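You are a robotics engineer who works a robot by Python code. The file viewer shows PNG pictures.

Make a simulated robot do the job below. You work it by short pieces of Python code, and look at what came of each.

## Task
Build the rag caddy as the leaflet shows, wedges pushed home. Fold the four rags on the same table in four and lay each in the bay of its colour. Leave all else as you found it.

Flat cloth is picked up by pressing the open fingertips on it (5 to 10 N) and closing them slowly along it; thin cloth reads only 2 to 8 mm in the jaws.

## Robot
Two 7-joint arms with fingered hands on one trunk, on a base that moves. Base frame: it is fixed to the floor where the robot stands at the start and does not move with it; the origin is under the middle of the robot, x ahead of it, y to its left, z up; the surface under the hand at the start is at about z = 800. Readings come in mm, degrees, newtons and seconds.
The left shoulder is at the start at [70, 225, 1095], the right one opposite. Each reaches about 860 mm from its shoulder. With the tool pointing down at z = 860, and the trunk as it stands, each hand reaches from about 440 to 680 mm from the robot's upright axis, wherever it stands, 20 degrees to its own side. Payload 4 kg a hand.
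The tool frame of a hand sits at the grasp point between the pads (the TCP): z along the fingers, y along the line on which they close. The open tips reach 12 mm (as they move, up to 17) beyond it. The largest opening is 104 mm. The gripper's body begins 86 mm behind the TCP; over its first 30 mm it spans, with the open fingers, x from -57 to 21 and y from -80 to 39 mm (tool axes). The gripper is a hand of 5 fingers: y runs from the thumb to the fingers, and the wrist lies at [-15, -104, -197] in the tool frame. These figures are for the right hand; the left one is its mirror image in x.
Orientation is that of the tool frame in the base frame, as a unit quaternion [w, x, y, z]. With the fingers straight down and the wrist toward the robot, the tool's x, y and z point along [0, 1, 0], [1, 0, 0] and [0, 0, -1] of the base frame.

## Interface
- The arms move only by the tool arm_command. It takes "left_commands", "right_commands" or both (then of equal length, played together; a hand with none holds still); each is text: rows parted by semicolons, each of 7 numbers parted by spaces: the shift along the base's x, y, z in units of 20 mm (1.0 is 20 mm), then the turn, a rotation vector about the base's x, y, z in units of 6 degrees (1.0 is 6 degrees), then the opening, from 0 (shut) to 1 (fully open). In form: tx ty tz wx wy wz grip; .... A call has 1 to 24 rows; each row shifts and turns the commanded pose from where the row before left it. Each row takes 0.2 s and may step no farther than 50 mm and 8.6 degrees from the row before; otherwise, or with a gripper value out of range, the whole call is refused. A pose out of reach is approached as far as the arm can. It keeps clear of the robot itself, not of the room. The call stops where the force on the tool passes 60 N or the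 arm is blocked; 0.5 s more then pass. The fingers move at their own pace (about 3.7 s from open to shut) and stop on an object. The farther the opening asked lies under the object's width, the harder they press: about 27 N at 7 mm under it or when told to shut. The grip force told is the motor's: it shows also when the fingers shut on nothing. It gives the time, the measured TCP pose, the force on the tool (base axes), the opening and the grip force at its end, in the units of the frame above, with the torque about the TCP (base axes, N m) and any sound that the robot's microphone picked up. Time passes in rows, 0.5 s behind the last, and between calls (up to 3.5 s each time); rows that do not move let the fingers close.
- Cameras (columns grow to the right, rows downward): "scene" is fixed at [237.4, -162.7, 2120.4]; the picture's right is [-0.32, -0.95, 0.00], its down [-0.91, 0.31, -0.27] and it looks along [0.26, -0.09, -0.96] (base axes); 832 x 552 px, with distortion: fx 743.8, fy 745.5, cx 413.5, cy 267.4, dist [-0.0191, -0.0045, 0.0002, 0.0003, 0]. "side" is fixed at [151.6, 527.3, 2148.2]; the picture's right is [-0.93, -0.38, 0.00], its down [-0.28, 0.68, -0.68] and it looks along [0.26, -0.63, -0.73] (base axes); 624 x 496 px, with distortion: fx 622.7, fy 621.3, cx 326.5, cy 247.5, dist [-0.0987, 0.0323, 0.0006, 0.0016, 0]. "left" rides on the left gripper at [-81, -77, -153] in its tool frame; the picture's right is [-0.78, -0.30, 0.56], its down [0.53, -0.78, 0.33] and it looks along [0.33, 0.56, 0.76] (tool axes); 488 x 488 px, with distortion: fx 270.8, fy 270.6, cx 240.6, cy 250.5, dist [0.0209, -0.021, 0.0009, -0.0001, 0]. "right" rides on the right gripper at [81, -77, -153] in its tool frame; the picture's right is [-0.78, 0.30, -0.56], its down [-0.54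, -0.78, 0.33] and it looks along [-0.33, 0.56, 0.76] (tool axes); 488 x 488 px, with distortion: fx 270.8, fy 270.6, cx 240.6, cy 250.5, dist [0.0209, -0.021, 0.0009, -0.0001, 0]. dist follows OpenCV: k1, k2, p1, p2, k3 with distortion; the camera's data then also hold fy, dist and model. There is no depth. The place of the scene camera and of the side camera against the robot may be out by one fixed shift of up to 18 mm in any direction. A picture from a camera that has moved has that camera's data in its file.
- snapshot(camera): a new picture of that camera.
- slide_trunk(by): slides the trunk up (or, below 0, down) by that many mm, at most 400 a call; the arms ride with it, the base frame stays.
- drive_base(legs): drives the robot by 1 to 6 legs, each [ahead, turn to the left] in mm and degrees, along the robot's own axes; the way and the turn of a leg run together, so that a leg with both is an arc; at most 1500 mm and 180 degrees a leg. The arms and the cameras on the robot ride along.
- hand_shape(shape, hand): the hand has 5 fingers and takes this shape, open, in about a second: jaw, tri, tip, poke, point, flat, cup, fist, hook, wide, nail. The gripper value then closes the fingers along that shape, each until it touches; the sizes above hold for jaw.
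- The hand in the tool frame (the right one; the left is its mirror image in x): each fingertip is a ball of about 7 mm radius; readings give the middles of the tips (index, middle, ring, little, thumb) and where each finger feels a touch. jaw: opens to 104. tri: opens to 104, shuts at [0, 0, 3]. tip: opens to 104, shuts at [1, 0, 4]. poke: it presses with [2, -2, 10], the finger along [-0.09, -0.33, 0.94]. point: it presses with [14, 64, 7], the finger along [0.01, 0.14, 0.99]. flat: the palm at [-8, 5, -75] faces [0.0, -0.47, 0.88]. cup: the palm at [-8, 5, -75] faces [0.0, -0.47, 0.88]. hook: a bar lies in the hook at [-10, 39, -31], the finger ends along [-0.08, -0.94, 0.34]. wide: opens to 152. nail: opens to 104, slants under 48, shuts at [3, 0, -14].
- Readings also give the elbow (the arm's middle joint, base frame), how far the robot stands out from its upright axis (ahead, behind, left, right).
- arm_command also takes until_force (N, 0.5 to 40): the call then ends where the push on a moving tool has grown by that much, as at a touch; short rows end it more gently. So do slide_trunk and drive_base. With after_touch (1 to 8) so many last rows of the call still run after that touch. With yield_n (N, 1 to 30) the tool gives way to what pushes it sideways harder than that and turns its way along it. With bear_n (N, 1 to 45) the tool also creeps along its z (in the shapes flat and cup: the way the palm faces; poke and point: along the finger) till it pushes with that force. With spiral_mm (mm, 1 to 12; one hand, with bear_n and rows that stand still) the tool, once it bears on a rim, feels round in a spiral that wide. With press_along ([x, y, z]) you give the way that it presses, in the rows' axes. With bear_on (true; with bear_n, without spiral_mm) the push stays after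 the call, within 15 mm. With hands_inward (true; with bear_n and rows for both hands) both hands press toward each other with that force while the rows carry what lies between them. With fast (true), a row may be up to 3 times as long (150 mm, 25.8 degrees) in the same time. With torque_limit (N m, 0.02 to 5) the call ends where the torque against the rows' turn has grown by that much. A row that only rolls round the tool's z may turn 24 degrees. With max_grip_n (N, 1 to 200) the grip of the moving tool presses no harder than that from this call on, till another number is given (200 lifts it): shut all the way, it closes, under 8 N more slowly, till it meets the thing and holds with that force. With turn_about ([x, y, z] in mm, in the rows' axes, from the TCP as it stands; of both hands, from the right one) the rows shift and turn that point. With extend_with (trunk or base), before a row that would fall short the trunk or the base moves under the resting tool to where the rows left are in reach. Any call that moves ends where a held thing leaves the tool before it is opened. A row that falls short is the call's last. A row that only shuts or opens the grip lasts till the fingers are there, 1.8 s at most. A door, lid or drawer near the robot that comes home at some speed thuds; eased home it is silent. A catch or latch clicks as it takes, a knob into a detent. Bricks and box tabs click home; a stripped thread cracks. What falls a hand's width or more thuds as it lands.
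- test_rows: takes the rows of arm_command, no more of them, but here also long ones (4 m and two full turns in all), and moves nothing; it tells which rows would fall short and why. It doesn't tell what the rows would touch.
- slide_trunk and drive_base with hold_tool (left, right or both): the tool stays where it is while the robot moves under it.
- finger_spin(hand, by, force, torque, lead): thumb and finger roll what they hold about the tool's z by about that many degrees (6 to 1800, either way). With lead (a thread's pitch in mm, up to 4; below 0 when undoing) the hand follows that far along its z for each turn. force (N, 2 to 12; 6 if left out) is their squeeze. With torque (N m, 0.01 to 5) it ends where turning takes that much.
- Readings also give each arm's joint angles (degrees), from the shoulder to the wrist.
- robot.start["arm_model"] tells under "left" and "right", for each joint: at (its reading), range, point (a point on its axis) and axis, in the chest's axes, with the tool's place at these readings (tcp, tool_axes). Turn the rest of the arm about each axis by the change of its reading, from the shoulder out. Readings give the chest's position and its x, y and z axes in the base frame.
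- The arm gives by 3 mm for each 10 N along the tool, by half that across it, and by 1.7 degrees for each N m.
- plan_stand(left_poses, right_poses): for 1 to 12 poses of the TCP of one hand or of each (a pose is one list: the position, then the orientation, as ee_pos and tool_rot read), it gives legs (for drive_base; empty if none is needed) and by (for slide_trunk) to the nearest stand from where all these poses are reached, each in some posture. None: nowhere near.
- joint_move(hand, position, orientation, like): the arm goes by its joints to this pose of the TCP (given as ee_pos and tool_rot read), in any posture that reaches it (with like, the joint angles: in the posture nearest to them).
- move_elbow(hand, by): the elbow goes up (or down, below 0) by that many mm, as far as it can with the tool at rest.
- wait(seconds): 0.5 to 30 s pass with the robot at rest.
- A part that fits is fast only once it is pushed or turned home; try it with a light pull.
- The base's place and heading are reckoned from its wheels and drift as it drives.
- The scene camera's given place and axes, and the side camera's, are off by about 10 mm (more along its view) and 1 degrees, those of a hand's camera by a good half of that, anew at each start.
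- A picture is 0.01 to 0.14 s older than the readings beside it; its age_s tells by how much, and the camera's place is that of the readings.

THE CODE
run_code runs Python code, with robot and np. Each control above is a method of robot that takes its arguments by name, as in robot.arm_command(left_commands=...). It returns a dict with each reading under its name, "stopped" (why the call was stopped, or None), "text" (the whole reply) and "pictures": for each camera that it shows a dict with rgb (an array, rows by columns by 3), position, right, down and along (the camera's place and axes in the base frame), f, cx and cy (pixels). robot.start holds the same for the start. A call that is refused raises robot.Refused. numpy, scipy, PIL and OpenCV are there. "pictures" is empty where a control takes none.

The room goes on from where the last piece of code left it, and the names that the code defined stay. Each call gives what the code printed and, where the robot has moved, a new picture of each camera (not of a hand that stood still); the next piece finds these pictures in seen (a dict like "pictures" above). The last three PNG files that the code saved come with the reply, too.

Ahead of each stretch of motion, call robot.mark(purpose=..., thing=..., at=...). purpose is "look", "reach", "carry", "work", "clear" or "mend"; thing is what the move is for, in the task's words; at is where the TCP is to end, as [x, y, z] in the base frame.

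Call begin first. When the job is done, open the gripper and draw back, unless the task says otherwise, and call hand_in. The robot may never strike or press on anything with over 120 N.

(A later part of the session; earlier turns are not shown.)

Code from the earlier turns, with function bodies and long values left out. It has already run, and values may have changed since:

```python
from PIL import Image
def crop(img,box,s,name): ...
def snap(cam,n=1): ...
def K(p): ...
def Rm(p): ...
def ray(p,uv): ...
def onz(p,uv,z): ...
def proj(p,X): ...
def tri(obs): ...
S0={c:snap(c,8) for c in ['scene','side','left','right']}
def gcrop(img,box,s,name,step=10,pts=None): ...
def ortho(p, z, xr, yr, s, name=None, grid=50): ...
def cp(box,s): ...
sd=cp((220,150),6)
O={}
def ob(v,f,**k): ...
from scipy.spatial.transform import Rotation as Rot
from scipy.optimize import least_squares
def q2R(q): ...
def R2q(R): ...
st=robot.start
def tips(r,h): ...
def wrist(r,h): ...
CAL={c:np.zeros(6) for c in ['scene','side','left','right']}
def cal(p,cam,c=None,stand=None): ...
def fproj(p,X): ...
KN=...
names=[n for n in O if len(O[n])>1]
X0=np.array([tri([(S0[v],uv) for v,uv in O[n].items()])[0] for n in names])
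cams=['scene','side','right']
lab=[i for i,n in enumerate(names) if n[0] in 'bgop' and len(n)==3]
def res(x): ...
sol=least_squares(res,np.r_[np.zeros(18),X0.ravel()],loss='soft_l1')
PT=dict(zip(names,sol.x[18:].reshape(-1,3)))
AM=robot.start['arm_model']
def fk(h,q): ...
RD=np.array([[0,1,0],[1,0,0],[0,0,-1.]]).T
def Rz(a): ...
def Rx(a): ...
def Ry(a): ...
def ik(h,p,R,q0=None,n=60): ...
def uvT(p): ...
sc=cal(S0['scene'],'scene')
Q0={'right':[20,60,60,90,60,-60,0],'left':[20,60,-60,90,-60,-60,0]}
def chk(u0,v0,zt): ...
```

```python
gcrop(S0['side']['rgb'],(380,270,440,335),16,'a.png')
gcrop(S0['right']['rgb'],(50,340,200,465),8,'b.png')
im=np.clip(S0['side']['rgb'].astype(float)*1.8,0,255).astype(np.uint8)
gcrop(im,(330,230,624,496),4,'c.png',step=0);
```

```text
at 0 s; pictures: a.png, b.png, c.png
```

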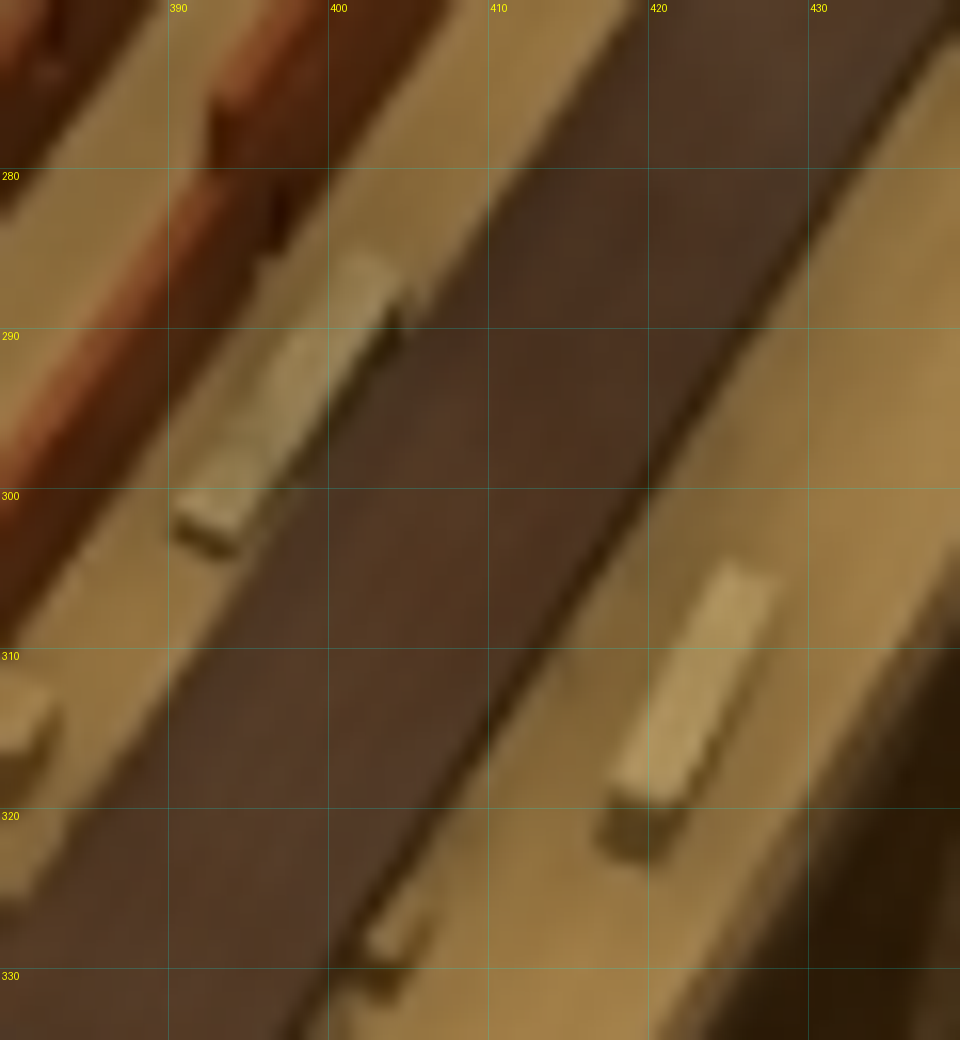

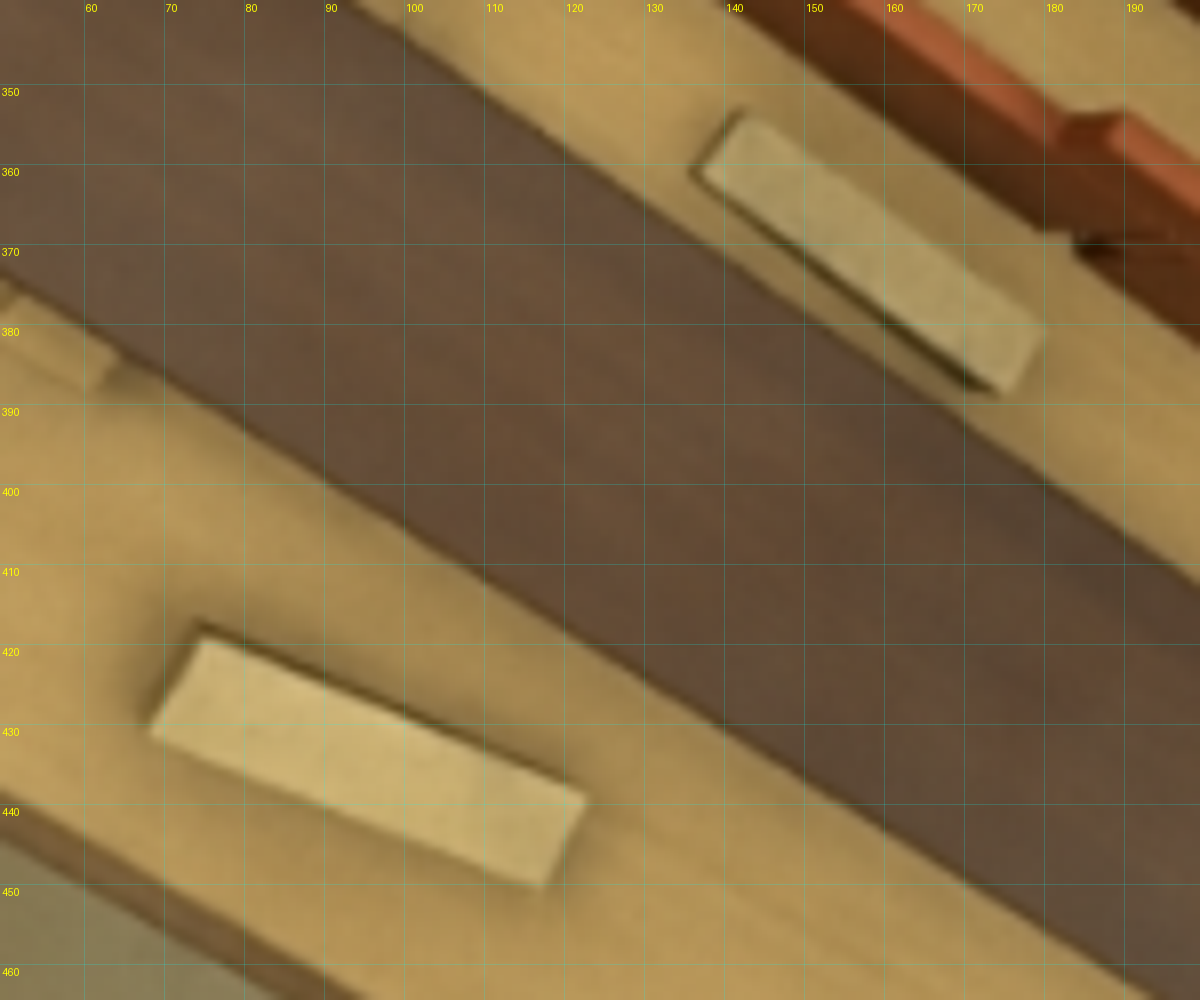

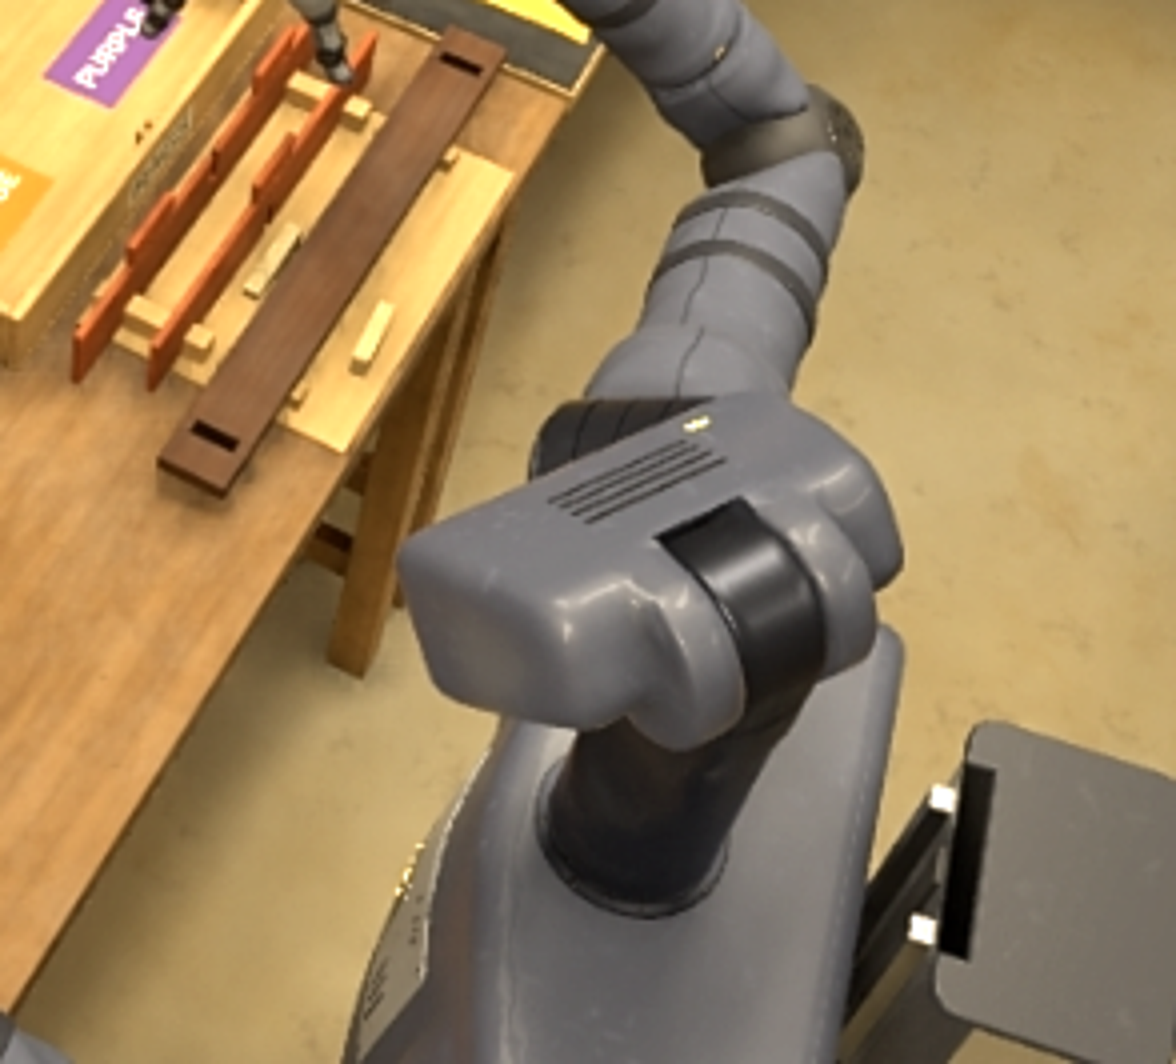

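```python
LAST=dict(robot.start)
GRIP={'left':1.0,'right':1.0}
def upd(r):
    for k,v in r.items():
        if k!='pictures': LAST[k]=v
    return r
def pose(h): return np.array(LAST[h+'_ee_pos'],float),q2R(LAST[h+'_tool_rot'])
def ypr(R): return Rot.from_matrix(R@RD.T).as_euler('ZYX',degrees=True)
def show(r,hands=('left','right')):
    print('t',r.get('time'),'stopped:',r.get('stopped'))
    for h in hands:
        if h+'_ee_pos' in r: print(' ',h,r[h+'_ee_pos'],'ypr',ypr(q2R(r[h+'_tool_rot'])),'F',r[h+'_force'],'M',r[h+'_moment'],'w',r[h+'_width'],'gf',r[h+'_finger_force'],'q',np.round(r[h+'_joint angles']),'el',r[h+'_elbow'])
    known=('time','left_','right_','trunk travel','robot x','stands out','chest')
    for l in r['text'].split('\n'):
        if l.strip() and (not l.startswith(known) or 'touch' in l or 'mean' in l): print('  >',l)
def path(h,wps,start=None,round_mm=35):
    # dense path through waypoints (p,R,grip); None keeps the value
    p,R=pose(h) if start is None else start; g=GRIP[h]; Ps=[p];Rs=[R];Gs=[g]
    for w in wps:
        w=list(w)+[None]*(3-len(w))
        p2=p if w[0] is None else np.array(w[0],float); R2=R if w[1] is None else w[1]; g2=g if w[2] is None else w[2]
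        rv=Rot.from_matrix(R2@R.T).as_rotvec(); L=max(np.linalg.norm(p2-p),np.degrees(np.linalg.norm(rv))*5.5,0.5); n=int(np.ceil(L))
        for i in range(1,n+1):
            Ps.append(p+(p2-p)*i/n);Rs.append(Rot.from_rotvec(rv*i/n).as_matrix()@R);Gs.append(g2)
        p,R,g=p2,R2,g2
    Ps=np.array(Ps);N=len(Ps);Q=Ps.copy()
    for i in range(N):
        k=min(round_mm//2,i,N-1-i); Q[i]=Ps[i-k:i+k+1].mean(0)
    return Q,Rs,Gs
def prof(n):
    w=np.ones(n)
    if n>=3: w[0]=0.6;w[-1]=0.45
    if n>=6: w[-2]=0.8
    return np.r_[0,np.cumsum(w)/w.sum()]
def mkrows(pa,n):
    Q,Rs,Gs=pa; s=prof(n)*(len(Q)-1); rows=[]
    def at(t):
        i=min(int(t),len(Q)-2);f=t-i
        return Q[i]*(1-f)+Q[i+1]*f,Rot.from_rotvec(Rot.from_matrix(Rs[i+1]@Rs[i].T).as_rotvec()*f).as_matrix()@Rs[i],Gs[i+1]
    for a,b in zip(s[:-1],s[1:]):
        p1,R1,_=at(a);p2,R2,g=at(b)
        rows.append(list((p2-p1)/20)+list(np.degrees(Rot.from_matrix(R2@R1.T).as_rotvec())/6)+[g])
    return rows
def txt(rows): return '; '.join(' '.join('%.4f'%x for x in r) for r in rows)
def send(rows,**kw):
    r=upd(robot.arm_command(**{h+'_commands':txt(v) for h,v in rows.items()},**kw))
    for h,v in rows.items(): GRIP[h]=v[-1][6]
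    return r
def plan(left=None,right=None,step=40,n=None,hold=0,round_mm=35):
    pa={h:path(h,w,round_mm=round_mm) for h,w in (('left',left),('right',right)) if w}
    L=max(len(p[0])-1 for p in pa.values())
    if n is None:
        n=1
        while np.diff(prof(n)).max()*L>step: n+=1
    rows={h:mkrows(p,n) for h,p in pa.items()}
    for h in rows: rows[h]+=[[0]*6+[rows[h][-1][6]]]*hold
    return rows
def test(rows):
    n=len(next(iter(rows.values())))
    if n>24: rows={h:merge(v) for h,v in rows.items()}
    return robot.test_rows(**{h+'_commands':txt(v) for h,v in rows.items()})['text']
def merge(v):
    o=[]
    for i in range(0,len(v),2):
        a=v[i];b=v[i+1] if i+1<len(v) else [0]*6+[a[6]]
        rv=(Rot.from_rotvec(np.radians(np.array(b[3:6])*6))*Rot.from_rotvec(np.radians(np.array(a[3:6])*6))).as_rotvec()
        o.append(list(np.add(a[:3],b[:3]))+list(np.degrees(rv)/6)+[b[6]])
    return o
def go(left=None,right=None,step=40,n=None,hold=0,round_mm=35,dry=False,quiet=False,**kw):
    rows=plan(left,right,step,n,hold,round_mm); N=len(next(iter(rows.values())))
    if dry: print(N,'rows:',test(rows)); return
    for i in range(0,N,24):
        r=send({h:v[i:i+24] for h,v in rows.items()},**kw)
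        if r['stopped']: break
    if not quiet or r['stopped']: show(r,list(rows))
    return r
go(left=[((540,0,1110),),((450,200,930),RD)],right=[((440,-270,950),RD)],dry=True)
```

```text
11 rows: every row is in reach
left fingertips at the last pose, as now bent (base frame): [[508.0, 194.0, 927.0], [509.0, 211.0, 926.0], [510.0, 228.0, 930.0], [507.0, 243.0, 949.0], [391.0, 200.0, 928.0]]
right fingertips at the last pose, as now bent (base frame): [[498.0, -263.0, 948.0], [499.0, -280.0, 947.0], [499.0, -297.0, 951.0], [497.0, -312.0, 970.0], [381.0, -270.0, 949.0]]
at 0 s; pictures: scene, side
```

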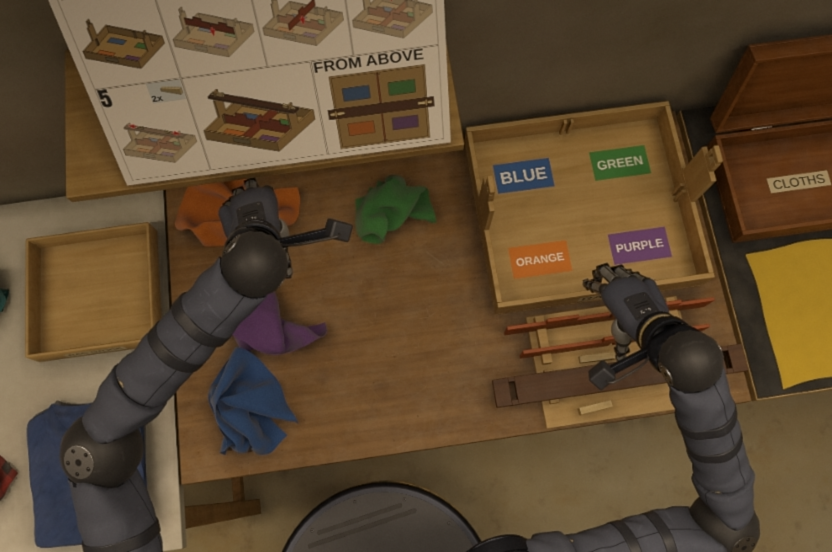

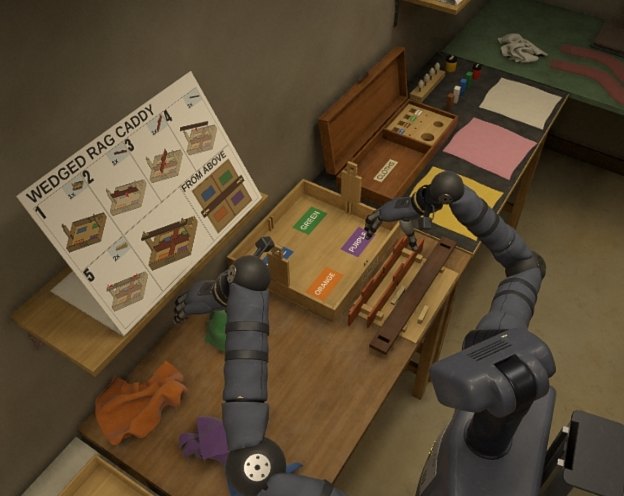

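```python
VIEWS={}
def keep(tag,cams,n=4):
    for c in cams: VIEWS[tag+'_'+c]=dict(snap(c,n),cam=c,read=dict(LAST))
for c in S0: VIEWS['s0_'+c]=dict(S0[c],cam=c,read=dict(st))
robot.mark(purpose='reach',thing='long divider of the rag caddy',at=[391,-566,1060])
r=go(left=[((540,0,1110),),((450,200,930),RD)],right=[((440,-270,950),RD)])
keep('s1',['scene','side','left','right'])
r=upd(robot.slide_trunk(by=120)); show(r); print(r['text'])
keep('s2',['scene','side','left','right'])
```

```text
t 2.7 stopped: None
  left [449.6, 200.5, 930.1] ypr [0. 0. 0.] F [1.1, -0.6, 0.4] M [-0.06, 0.16, -0.06] w 103.7 gf 0.1 q [ 87.  62. -79. 136.  59. -86.  74.] el [243.0, 507.0, 1090.0]
  right [440.5, -269.5, 950.3] ypr [0.  0.  0.2] F [-2.9, -1.0, -0.8] M [0.1, -0.34, 0.08] w 103.7 gf 0.0 q [-44. 107.  52. 136.  69. -68.  66.] el [155.0, -537.0, 1165.0]
  > left joints allow a turn about the tool's z of: [240.0, -100.0]
  > right joints allow a turn about the tool's z of: [110.0, -230.0]
t 4.7 stopped: None
  left [450.0, 200.2, 1049.2] ypr [0.2 0.2 0. ] F [-1.7, -0.8, -0.6] M [-0.08, -0.09, 0.03] w 103.7 gf 0.0 q [ 87.  62. -79. 136.  59. -86.  74.] el [244.0, 506.0, 1210.0]
  right [440.7, -269.3, 1069.9] ypr [0.  0.  0.2] F [-0.9, -1.8, -1.0] M [0.28, -0.02, -0.01] w 103.7 gf 0.0 q [-45. 106.  52. 136.  70. -68.  66.] el [155.0, -537.0, 1283.0]
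time: 4.7
left_ee_pos: [450.0, 200.2, 1049.2]
left_tool_rot: [-0.001, 0.706, 0.708, -0.001]
left_force: [-1.7, -0.8, -0.6]
left_moment: [-0.08, -0.09, 0.03]
left_width: 103.7
left_finger_force: 0.0
left_shape: jaw
left_fingertips: [[-6.1, 58.3, 3.1], [10.3, 60.2, 3.3], [28.0, 60.4, -0.5], [43.2, 57.0, -19.5], [0.2, -58.4, 1.9]]
left_joint angles: [87.1, 61.7, -79.4, 136.0, 59.4, -86.2, 73.6]
left_elbow: [244.0, 506.0, 1210.0]
right_ee_pos: [440.7, -269.3, 1069.9]
right_tool_rot: [-0.001, 0.707, 0.707, 0.001]
right_force: [-0.9, -1.8, -1.0]
right_moment: [0.28, -0.02, -0.01]
right_width: 103.7
right_finger_force: 0.0
right_shape: jaw
right_fingertips: [[5.6, 58.0, 2.9], [-10.9, 58.8, 3.9], [-27.7, 58.4, 0.2], [-43.0, 56.8, -18.4], [0.2, -59.1, 2.6]]
right_joint angles: [-44.7, 106.5, 52.5, 136.0, 69.5, -68.1, 65.7]
right_elbow: [155.0, -537.0, 1283.0]
trunk travel left (down, up): [-710.0, 230.0]
robot x, y, heading: [-2.8, 1.0, 0.2]
stands out: [530.0, 270.0, 570.0, 610.0]
chest position: [0.6, 0.0, 1214.6]
chest axes: [[1.0, 0.0001, -0.0005], [-0.0001, 1.0, 0.0], [0.0005, 0.0, 1.0]]
at 5 s; pictures: scene, right, left, side
```

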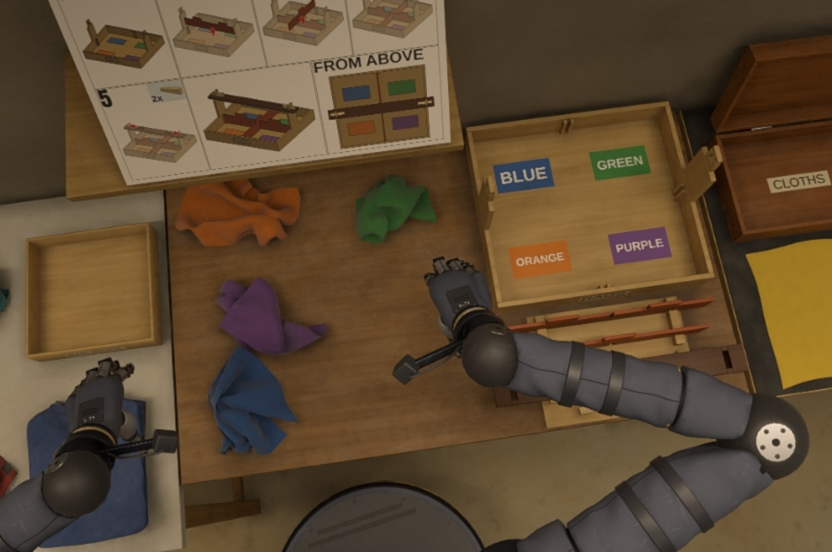

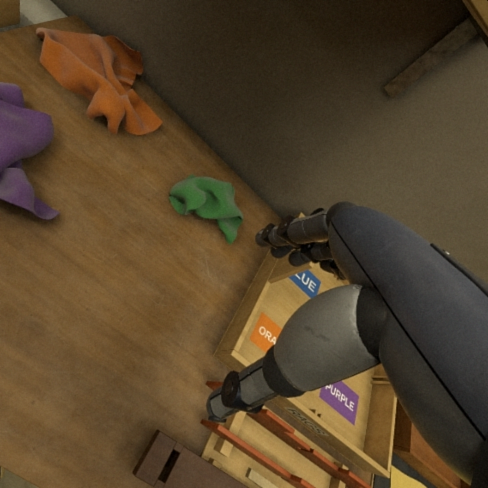

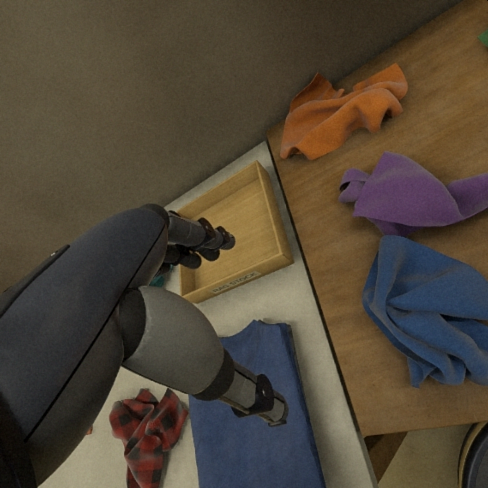

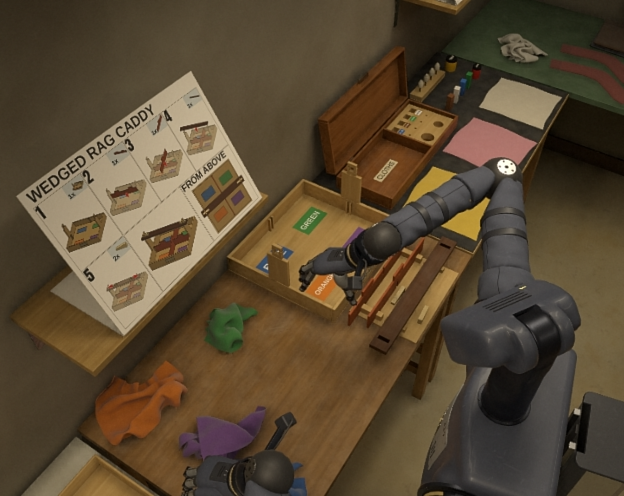

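```python
robot.mark(purpose='reach',thing='long divider of the rag caddy',at=[360,-548,1070])
r=upd(robot.drive_base(legs=[[0,-97],[210,0],[0,87]])); show(r); print(r['robot x, y, heading'],r['chest position'],r['chest axes'])
keep('s3',['scene','side','left','right'],6)
```

```text
t 14.2 stopped: None
  left [461.2, -111.0, 1050.3] ypr [-12.3   0.1   0.1] F [-1.1, -0.7, -0.4] M [0.04, -0.06, -0.05] w 103.7 gf 0.1 q [ 87.  62. -79. 136.  60. -86.  74.] el [326.0, 232.0, 1210.0]
  right [351.5, -567.6, 1070.1] ypr [-12.3   0.    0.2] F [-1.3, 0.0, 0.5] M [0.19, 0.0, 0.04] w 103.7 gf 0.0 q [-44. 106.  52. 136.  70. -68.  66.] el [16.0, -767.0, 1284.0]
[-21.4, -210.3, -12.4] [-20.4, -210.0, 1214.7] [[0.9767, -0.2145, -0.0001], [0.2145, 0.9767, 0.0002], [0.0001, -0.0002, 1.0]]
at 14 s; pictures: scene, right, left, side
```

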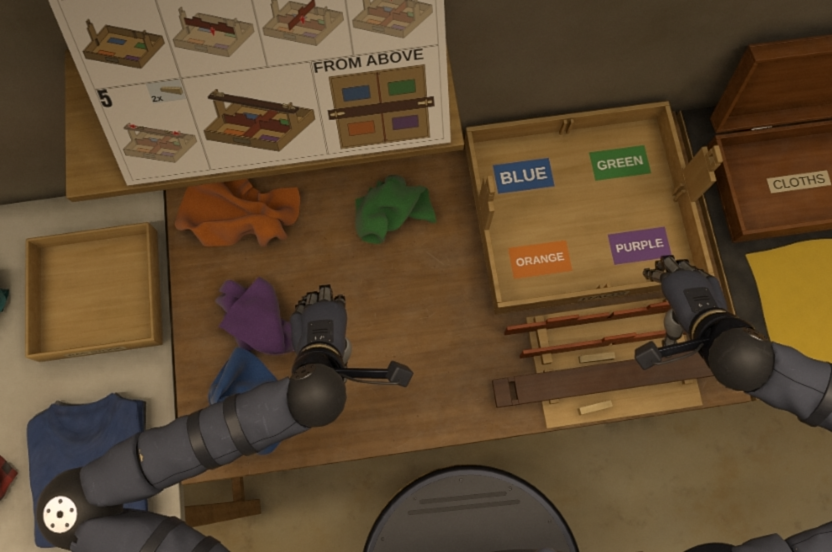

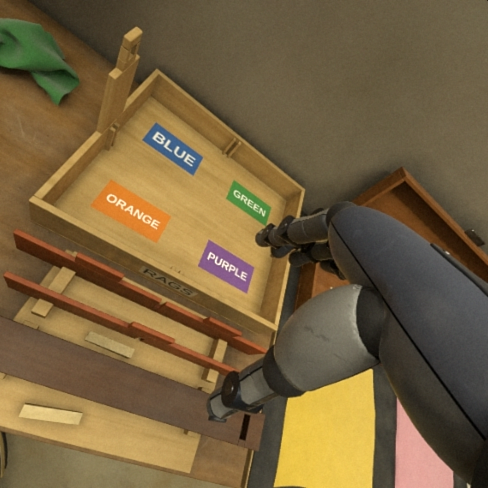

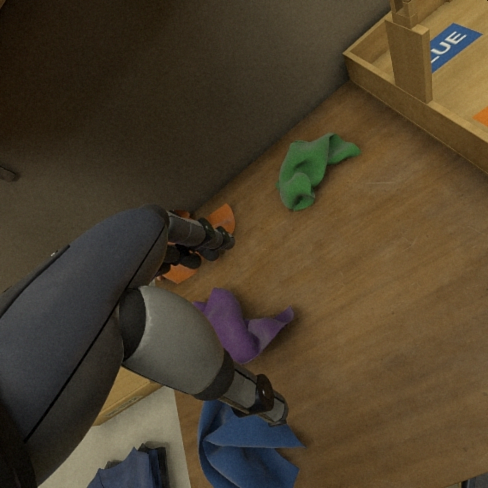

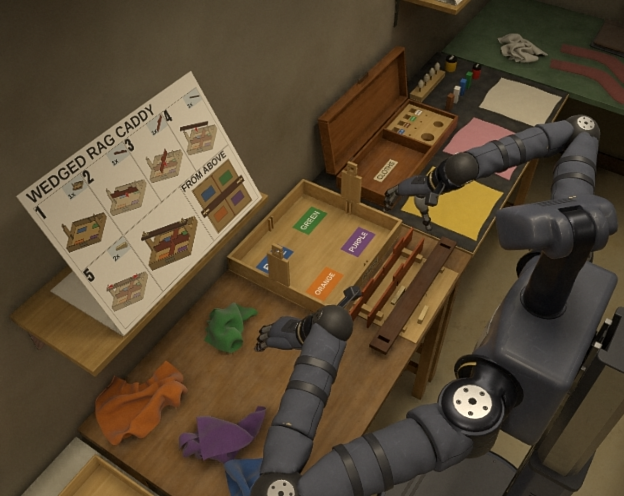

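```python
gcrop(VIEWS['s3_right']['rgb'],(0,20,320,260),5,'a.png',step=0)
gcrop(VIEWS['s3_right']['rgb'],(0,220,300,488),5,'b.png',step=0)
gcrop(VIEWS['s3_left']['rgb'],(320,0,488,180),7,'c.png',step=0);
```

```text
at 14 s; pictures: a.png, b.png, c.png
```

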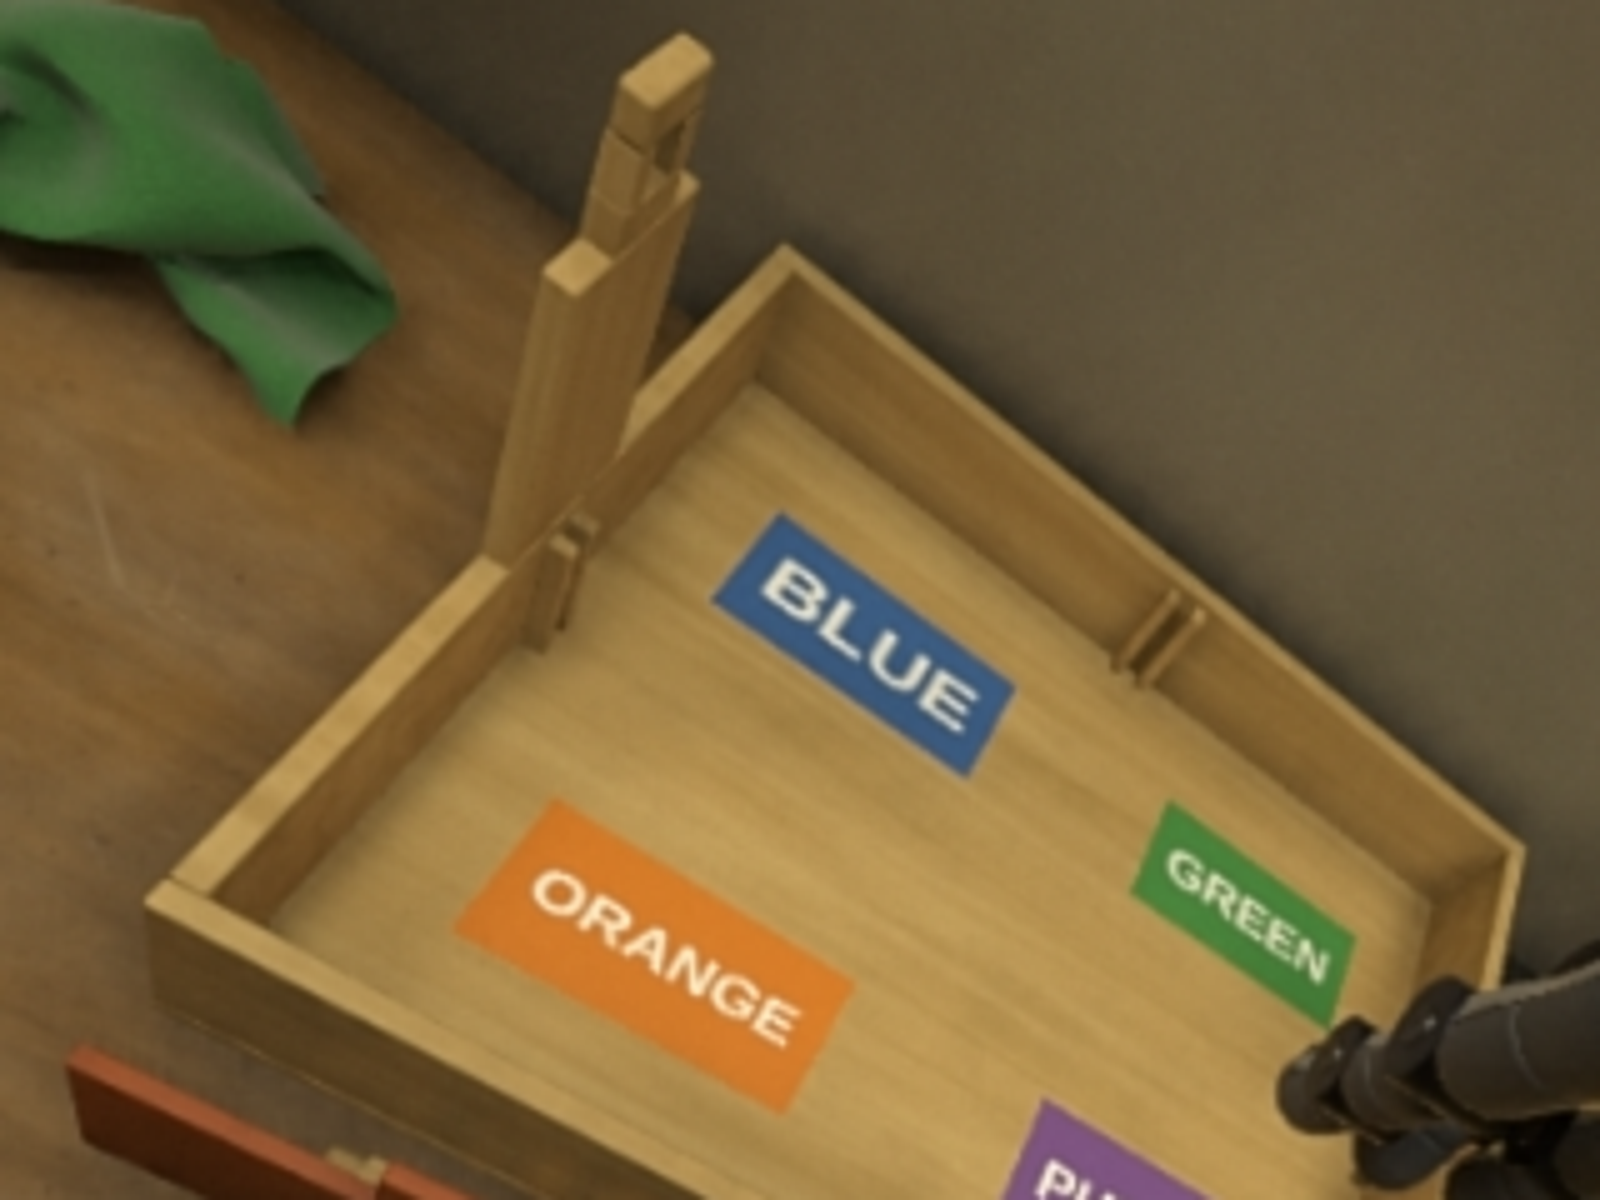

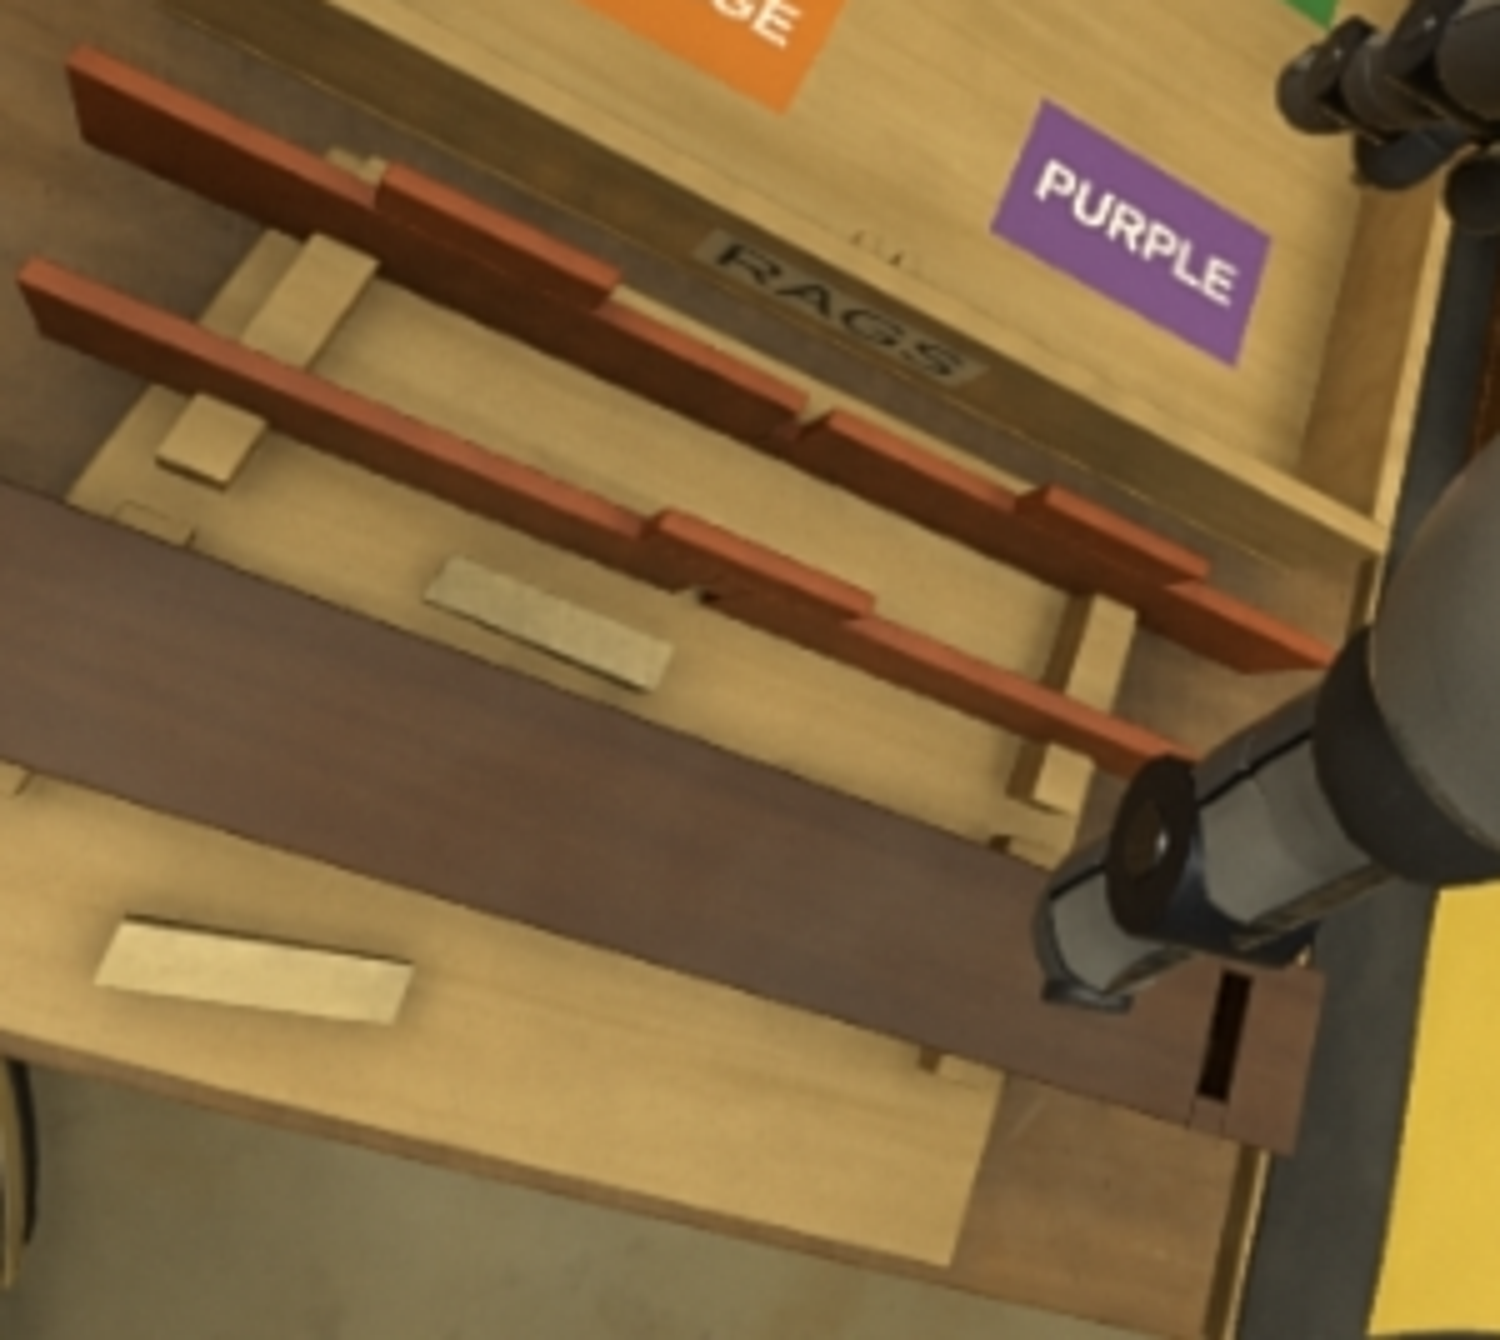

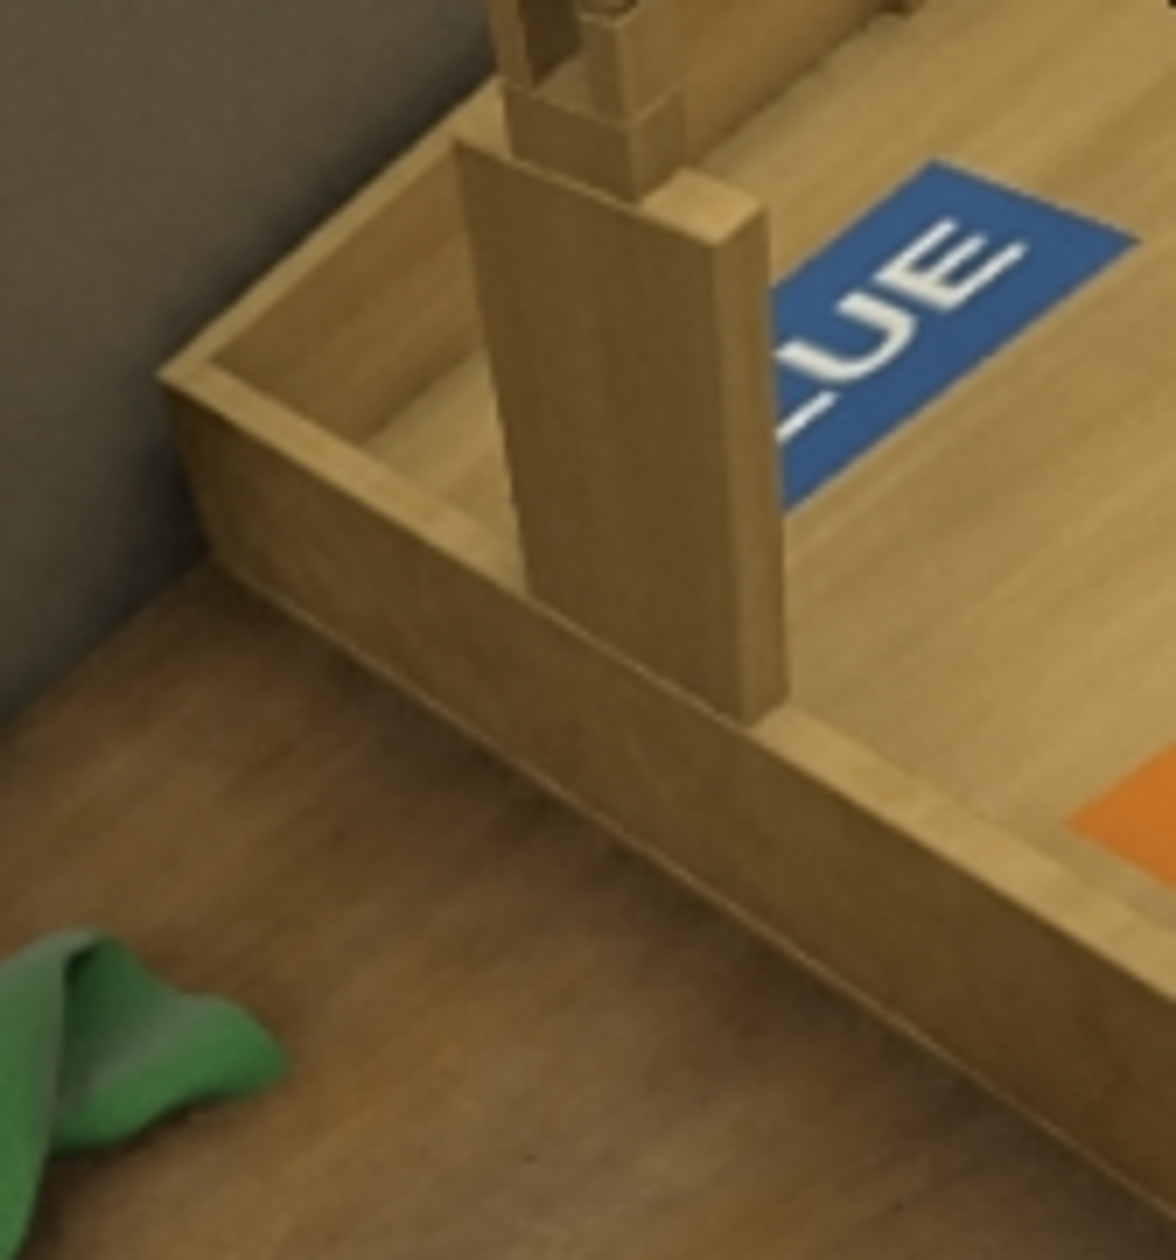

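```python
O2={}
for n,o in O.items():
    O2[n]={'s0_'+v:uv for v,uv in o.items()}
def ob(v,f,**k):
    for n,xy in k.items(): O2.setdefault(n,{})[v]=f(*xy)
ob('s3_right',cp((0,20),5),bBL=(782,511),bBR=(1017,686),bFR=(968,779),bFL=(711,599),gBL=(1171,799),gBR=(1357,936),gFL=(1129,890),oBL=(553,796),oBR=(855,984),oFR=(785,1115),oFL=(453,930),rBL=(784,241),rBR=(1525,849),rFL=(145,902),tenL=(666,71),shL=(578,267))
ob('s3_right',cp((0,220),5),pBL=(1044,98),pBR=(1271,237),pFR=(1237,368),pFL=(990,231),d1L=(74,55),d2L=(26,268),hBR=(1326,973),hFR=(1294,1155),mR=(1226,1037),boardFR=(948,1266))
ob('s3_left',cp((320,0),7),rBL=(156,376),bBR=(933,158),bFR=(1141,240),oBL=(1063,825),shL=(703,207))
def mosaic(items,name,W=1600):
    ims=[]
    for img,box,s in items:
        ims.append(Image.fromarray(img).crop(box).resize((int((box[2]-box[0])*s),int((box[3]-box[1])*s)),Image.BICUBIC))
    x=y=0;h=0;pos=[]
    for im in ims:
        if x+im.width>W: x=0;y+=h;h=0
        pos.append((x,y));x+=im.width;h=max(h,im.height)
    out=Image.new('RGB',(W,y+h))
    for im,p in zip(ims,pos): out.paste(im,p)
    out.save(name); return pos
it=[];info=[]
for t in ['s1','s2','s3']:
    for c in ['scene','side']:
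        for h in ['left','right']:
            V=VIEWS[t+'_'+c]; uv=fproj(cal(V,c),wrist(V['read'],h))[0]; b=(int(uv[0])-40,int(uv[1])-40,int(uv[0])+40,int(uv[1])+40)
            it.append((np.clip(V['rgb']*1.7,0,255).astype(np.uint8),b,5)); info.append((t,c,h,b,uv))
pos=mosaic(it,'a.png')
for i,p in zip(info,pos): print(i,p)
mosaic([(VIEWS['s1_right']['rgb'],(0,0,488,488),1.6),(VIEWS['s1_left']['rgb'],(0,0,488,488),1.6),(np.clip(VIEWS['s3_left']['rgb']*2.,0,255).astype(np.uint8),(140,200,250,290),7),(np.clip(VIEWS['s3_right']['rgb']*1.5,0,255).astype(np.uint8),(240,200,350,290),7)],'b.png')
print(fproj(cal(VIEWS['s3_left'],'left'),tips(LAST,'left')),fproj(cal(VIEWS['s3_right'],'right'),tips(LAST,'right')))
```

```text
('s1', 'scene', 'left', (75, 443, 155, 523), array([115.9, 483.7])) (0, 0)
('s1', 'scene', 'right', (443, 329, 523, 409), array([483.2, 369.5])) (400, 0)
('s1', 'side', 'left', (233, 463, 313, 543), array([273.7, 503.2])) (800, 0)
('s1', 'side', 'right', (337, 239, 417, 319), array([377.4, 279.3])) (1200, 0)
('s2', 'scene', 'left', (35, 443, 115, 523), array([ 75.7, 483.2])) (0, 400)
('s2', 'scene', 'right', (451, 314, 531, 394), array([491.7, 354.8])) (400, 400)
('s2', 'side', 'left', (229, 433, 309, 513), array([269.4, 473.6])) (800, 400)
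('s2', 'side', 'right', (342, 200, 422, 280), array([382.1, 240. ])) (1200, 400)
('s3', 'scene', 'left', (273, 351, 353, 431), array([313.8, 391.2])) (0, 800)
('s3', 'scene', 'right', (700, 314, 780, 394), array([740.7, 354.9])) (400, 800)
('s3', 'side', 'left', (289, 283, 369, 363), array([329.9, 323.3])) (800, 800)
('s3', 'side', 'right', (419, 127, 499, 207), array([459.6, 167.5])) (1200, 800)
[[225.6 236.8]
 [210.2 246. ]
 [191.7 255.6]
 [162.5 261.5]
 [270.4 395.5]] [[263.4 238.5]
 [278.1 249.2]
 [295.8 258.9]
 [325.9 263.4]
 [218.8 401.7]]
at 14 s; pictures: a.png, b.png
```

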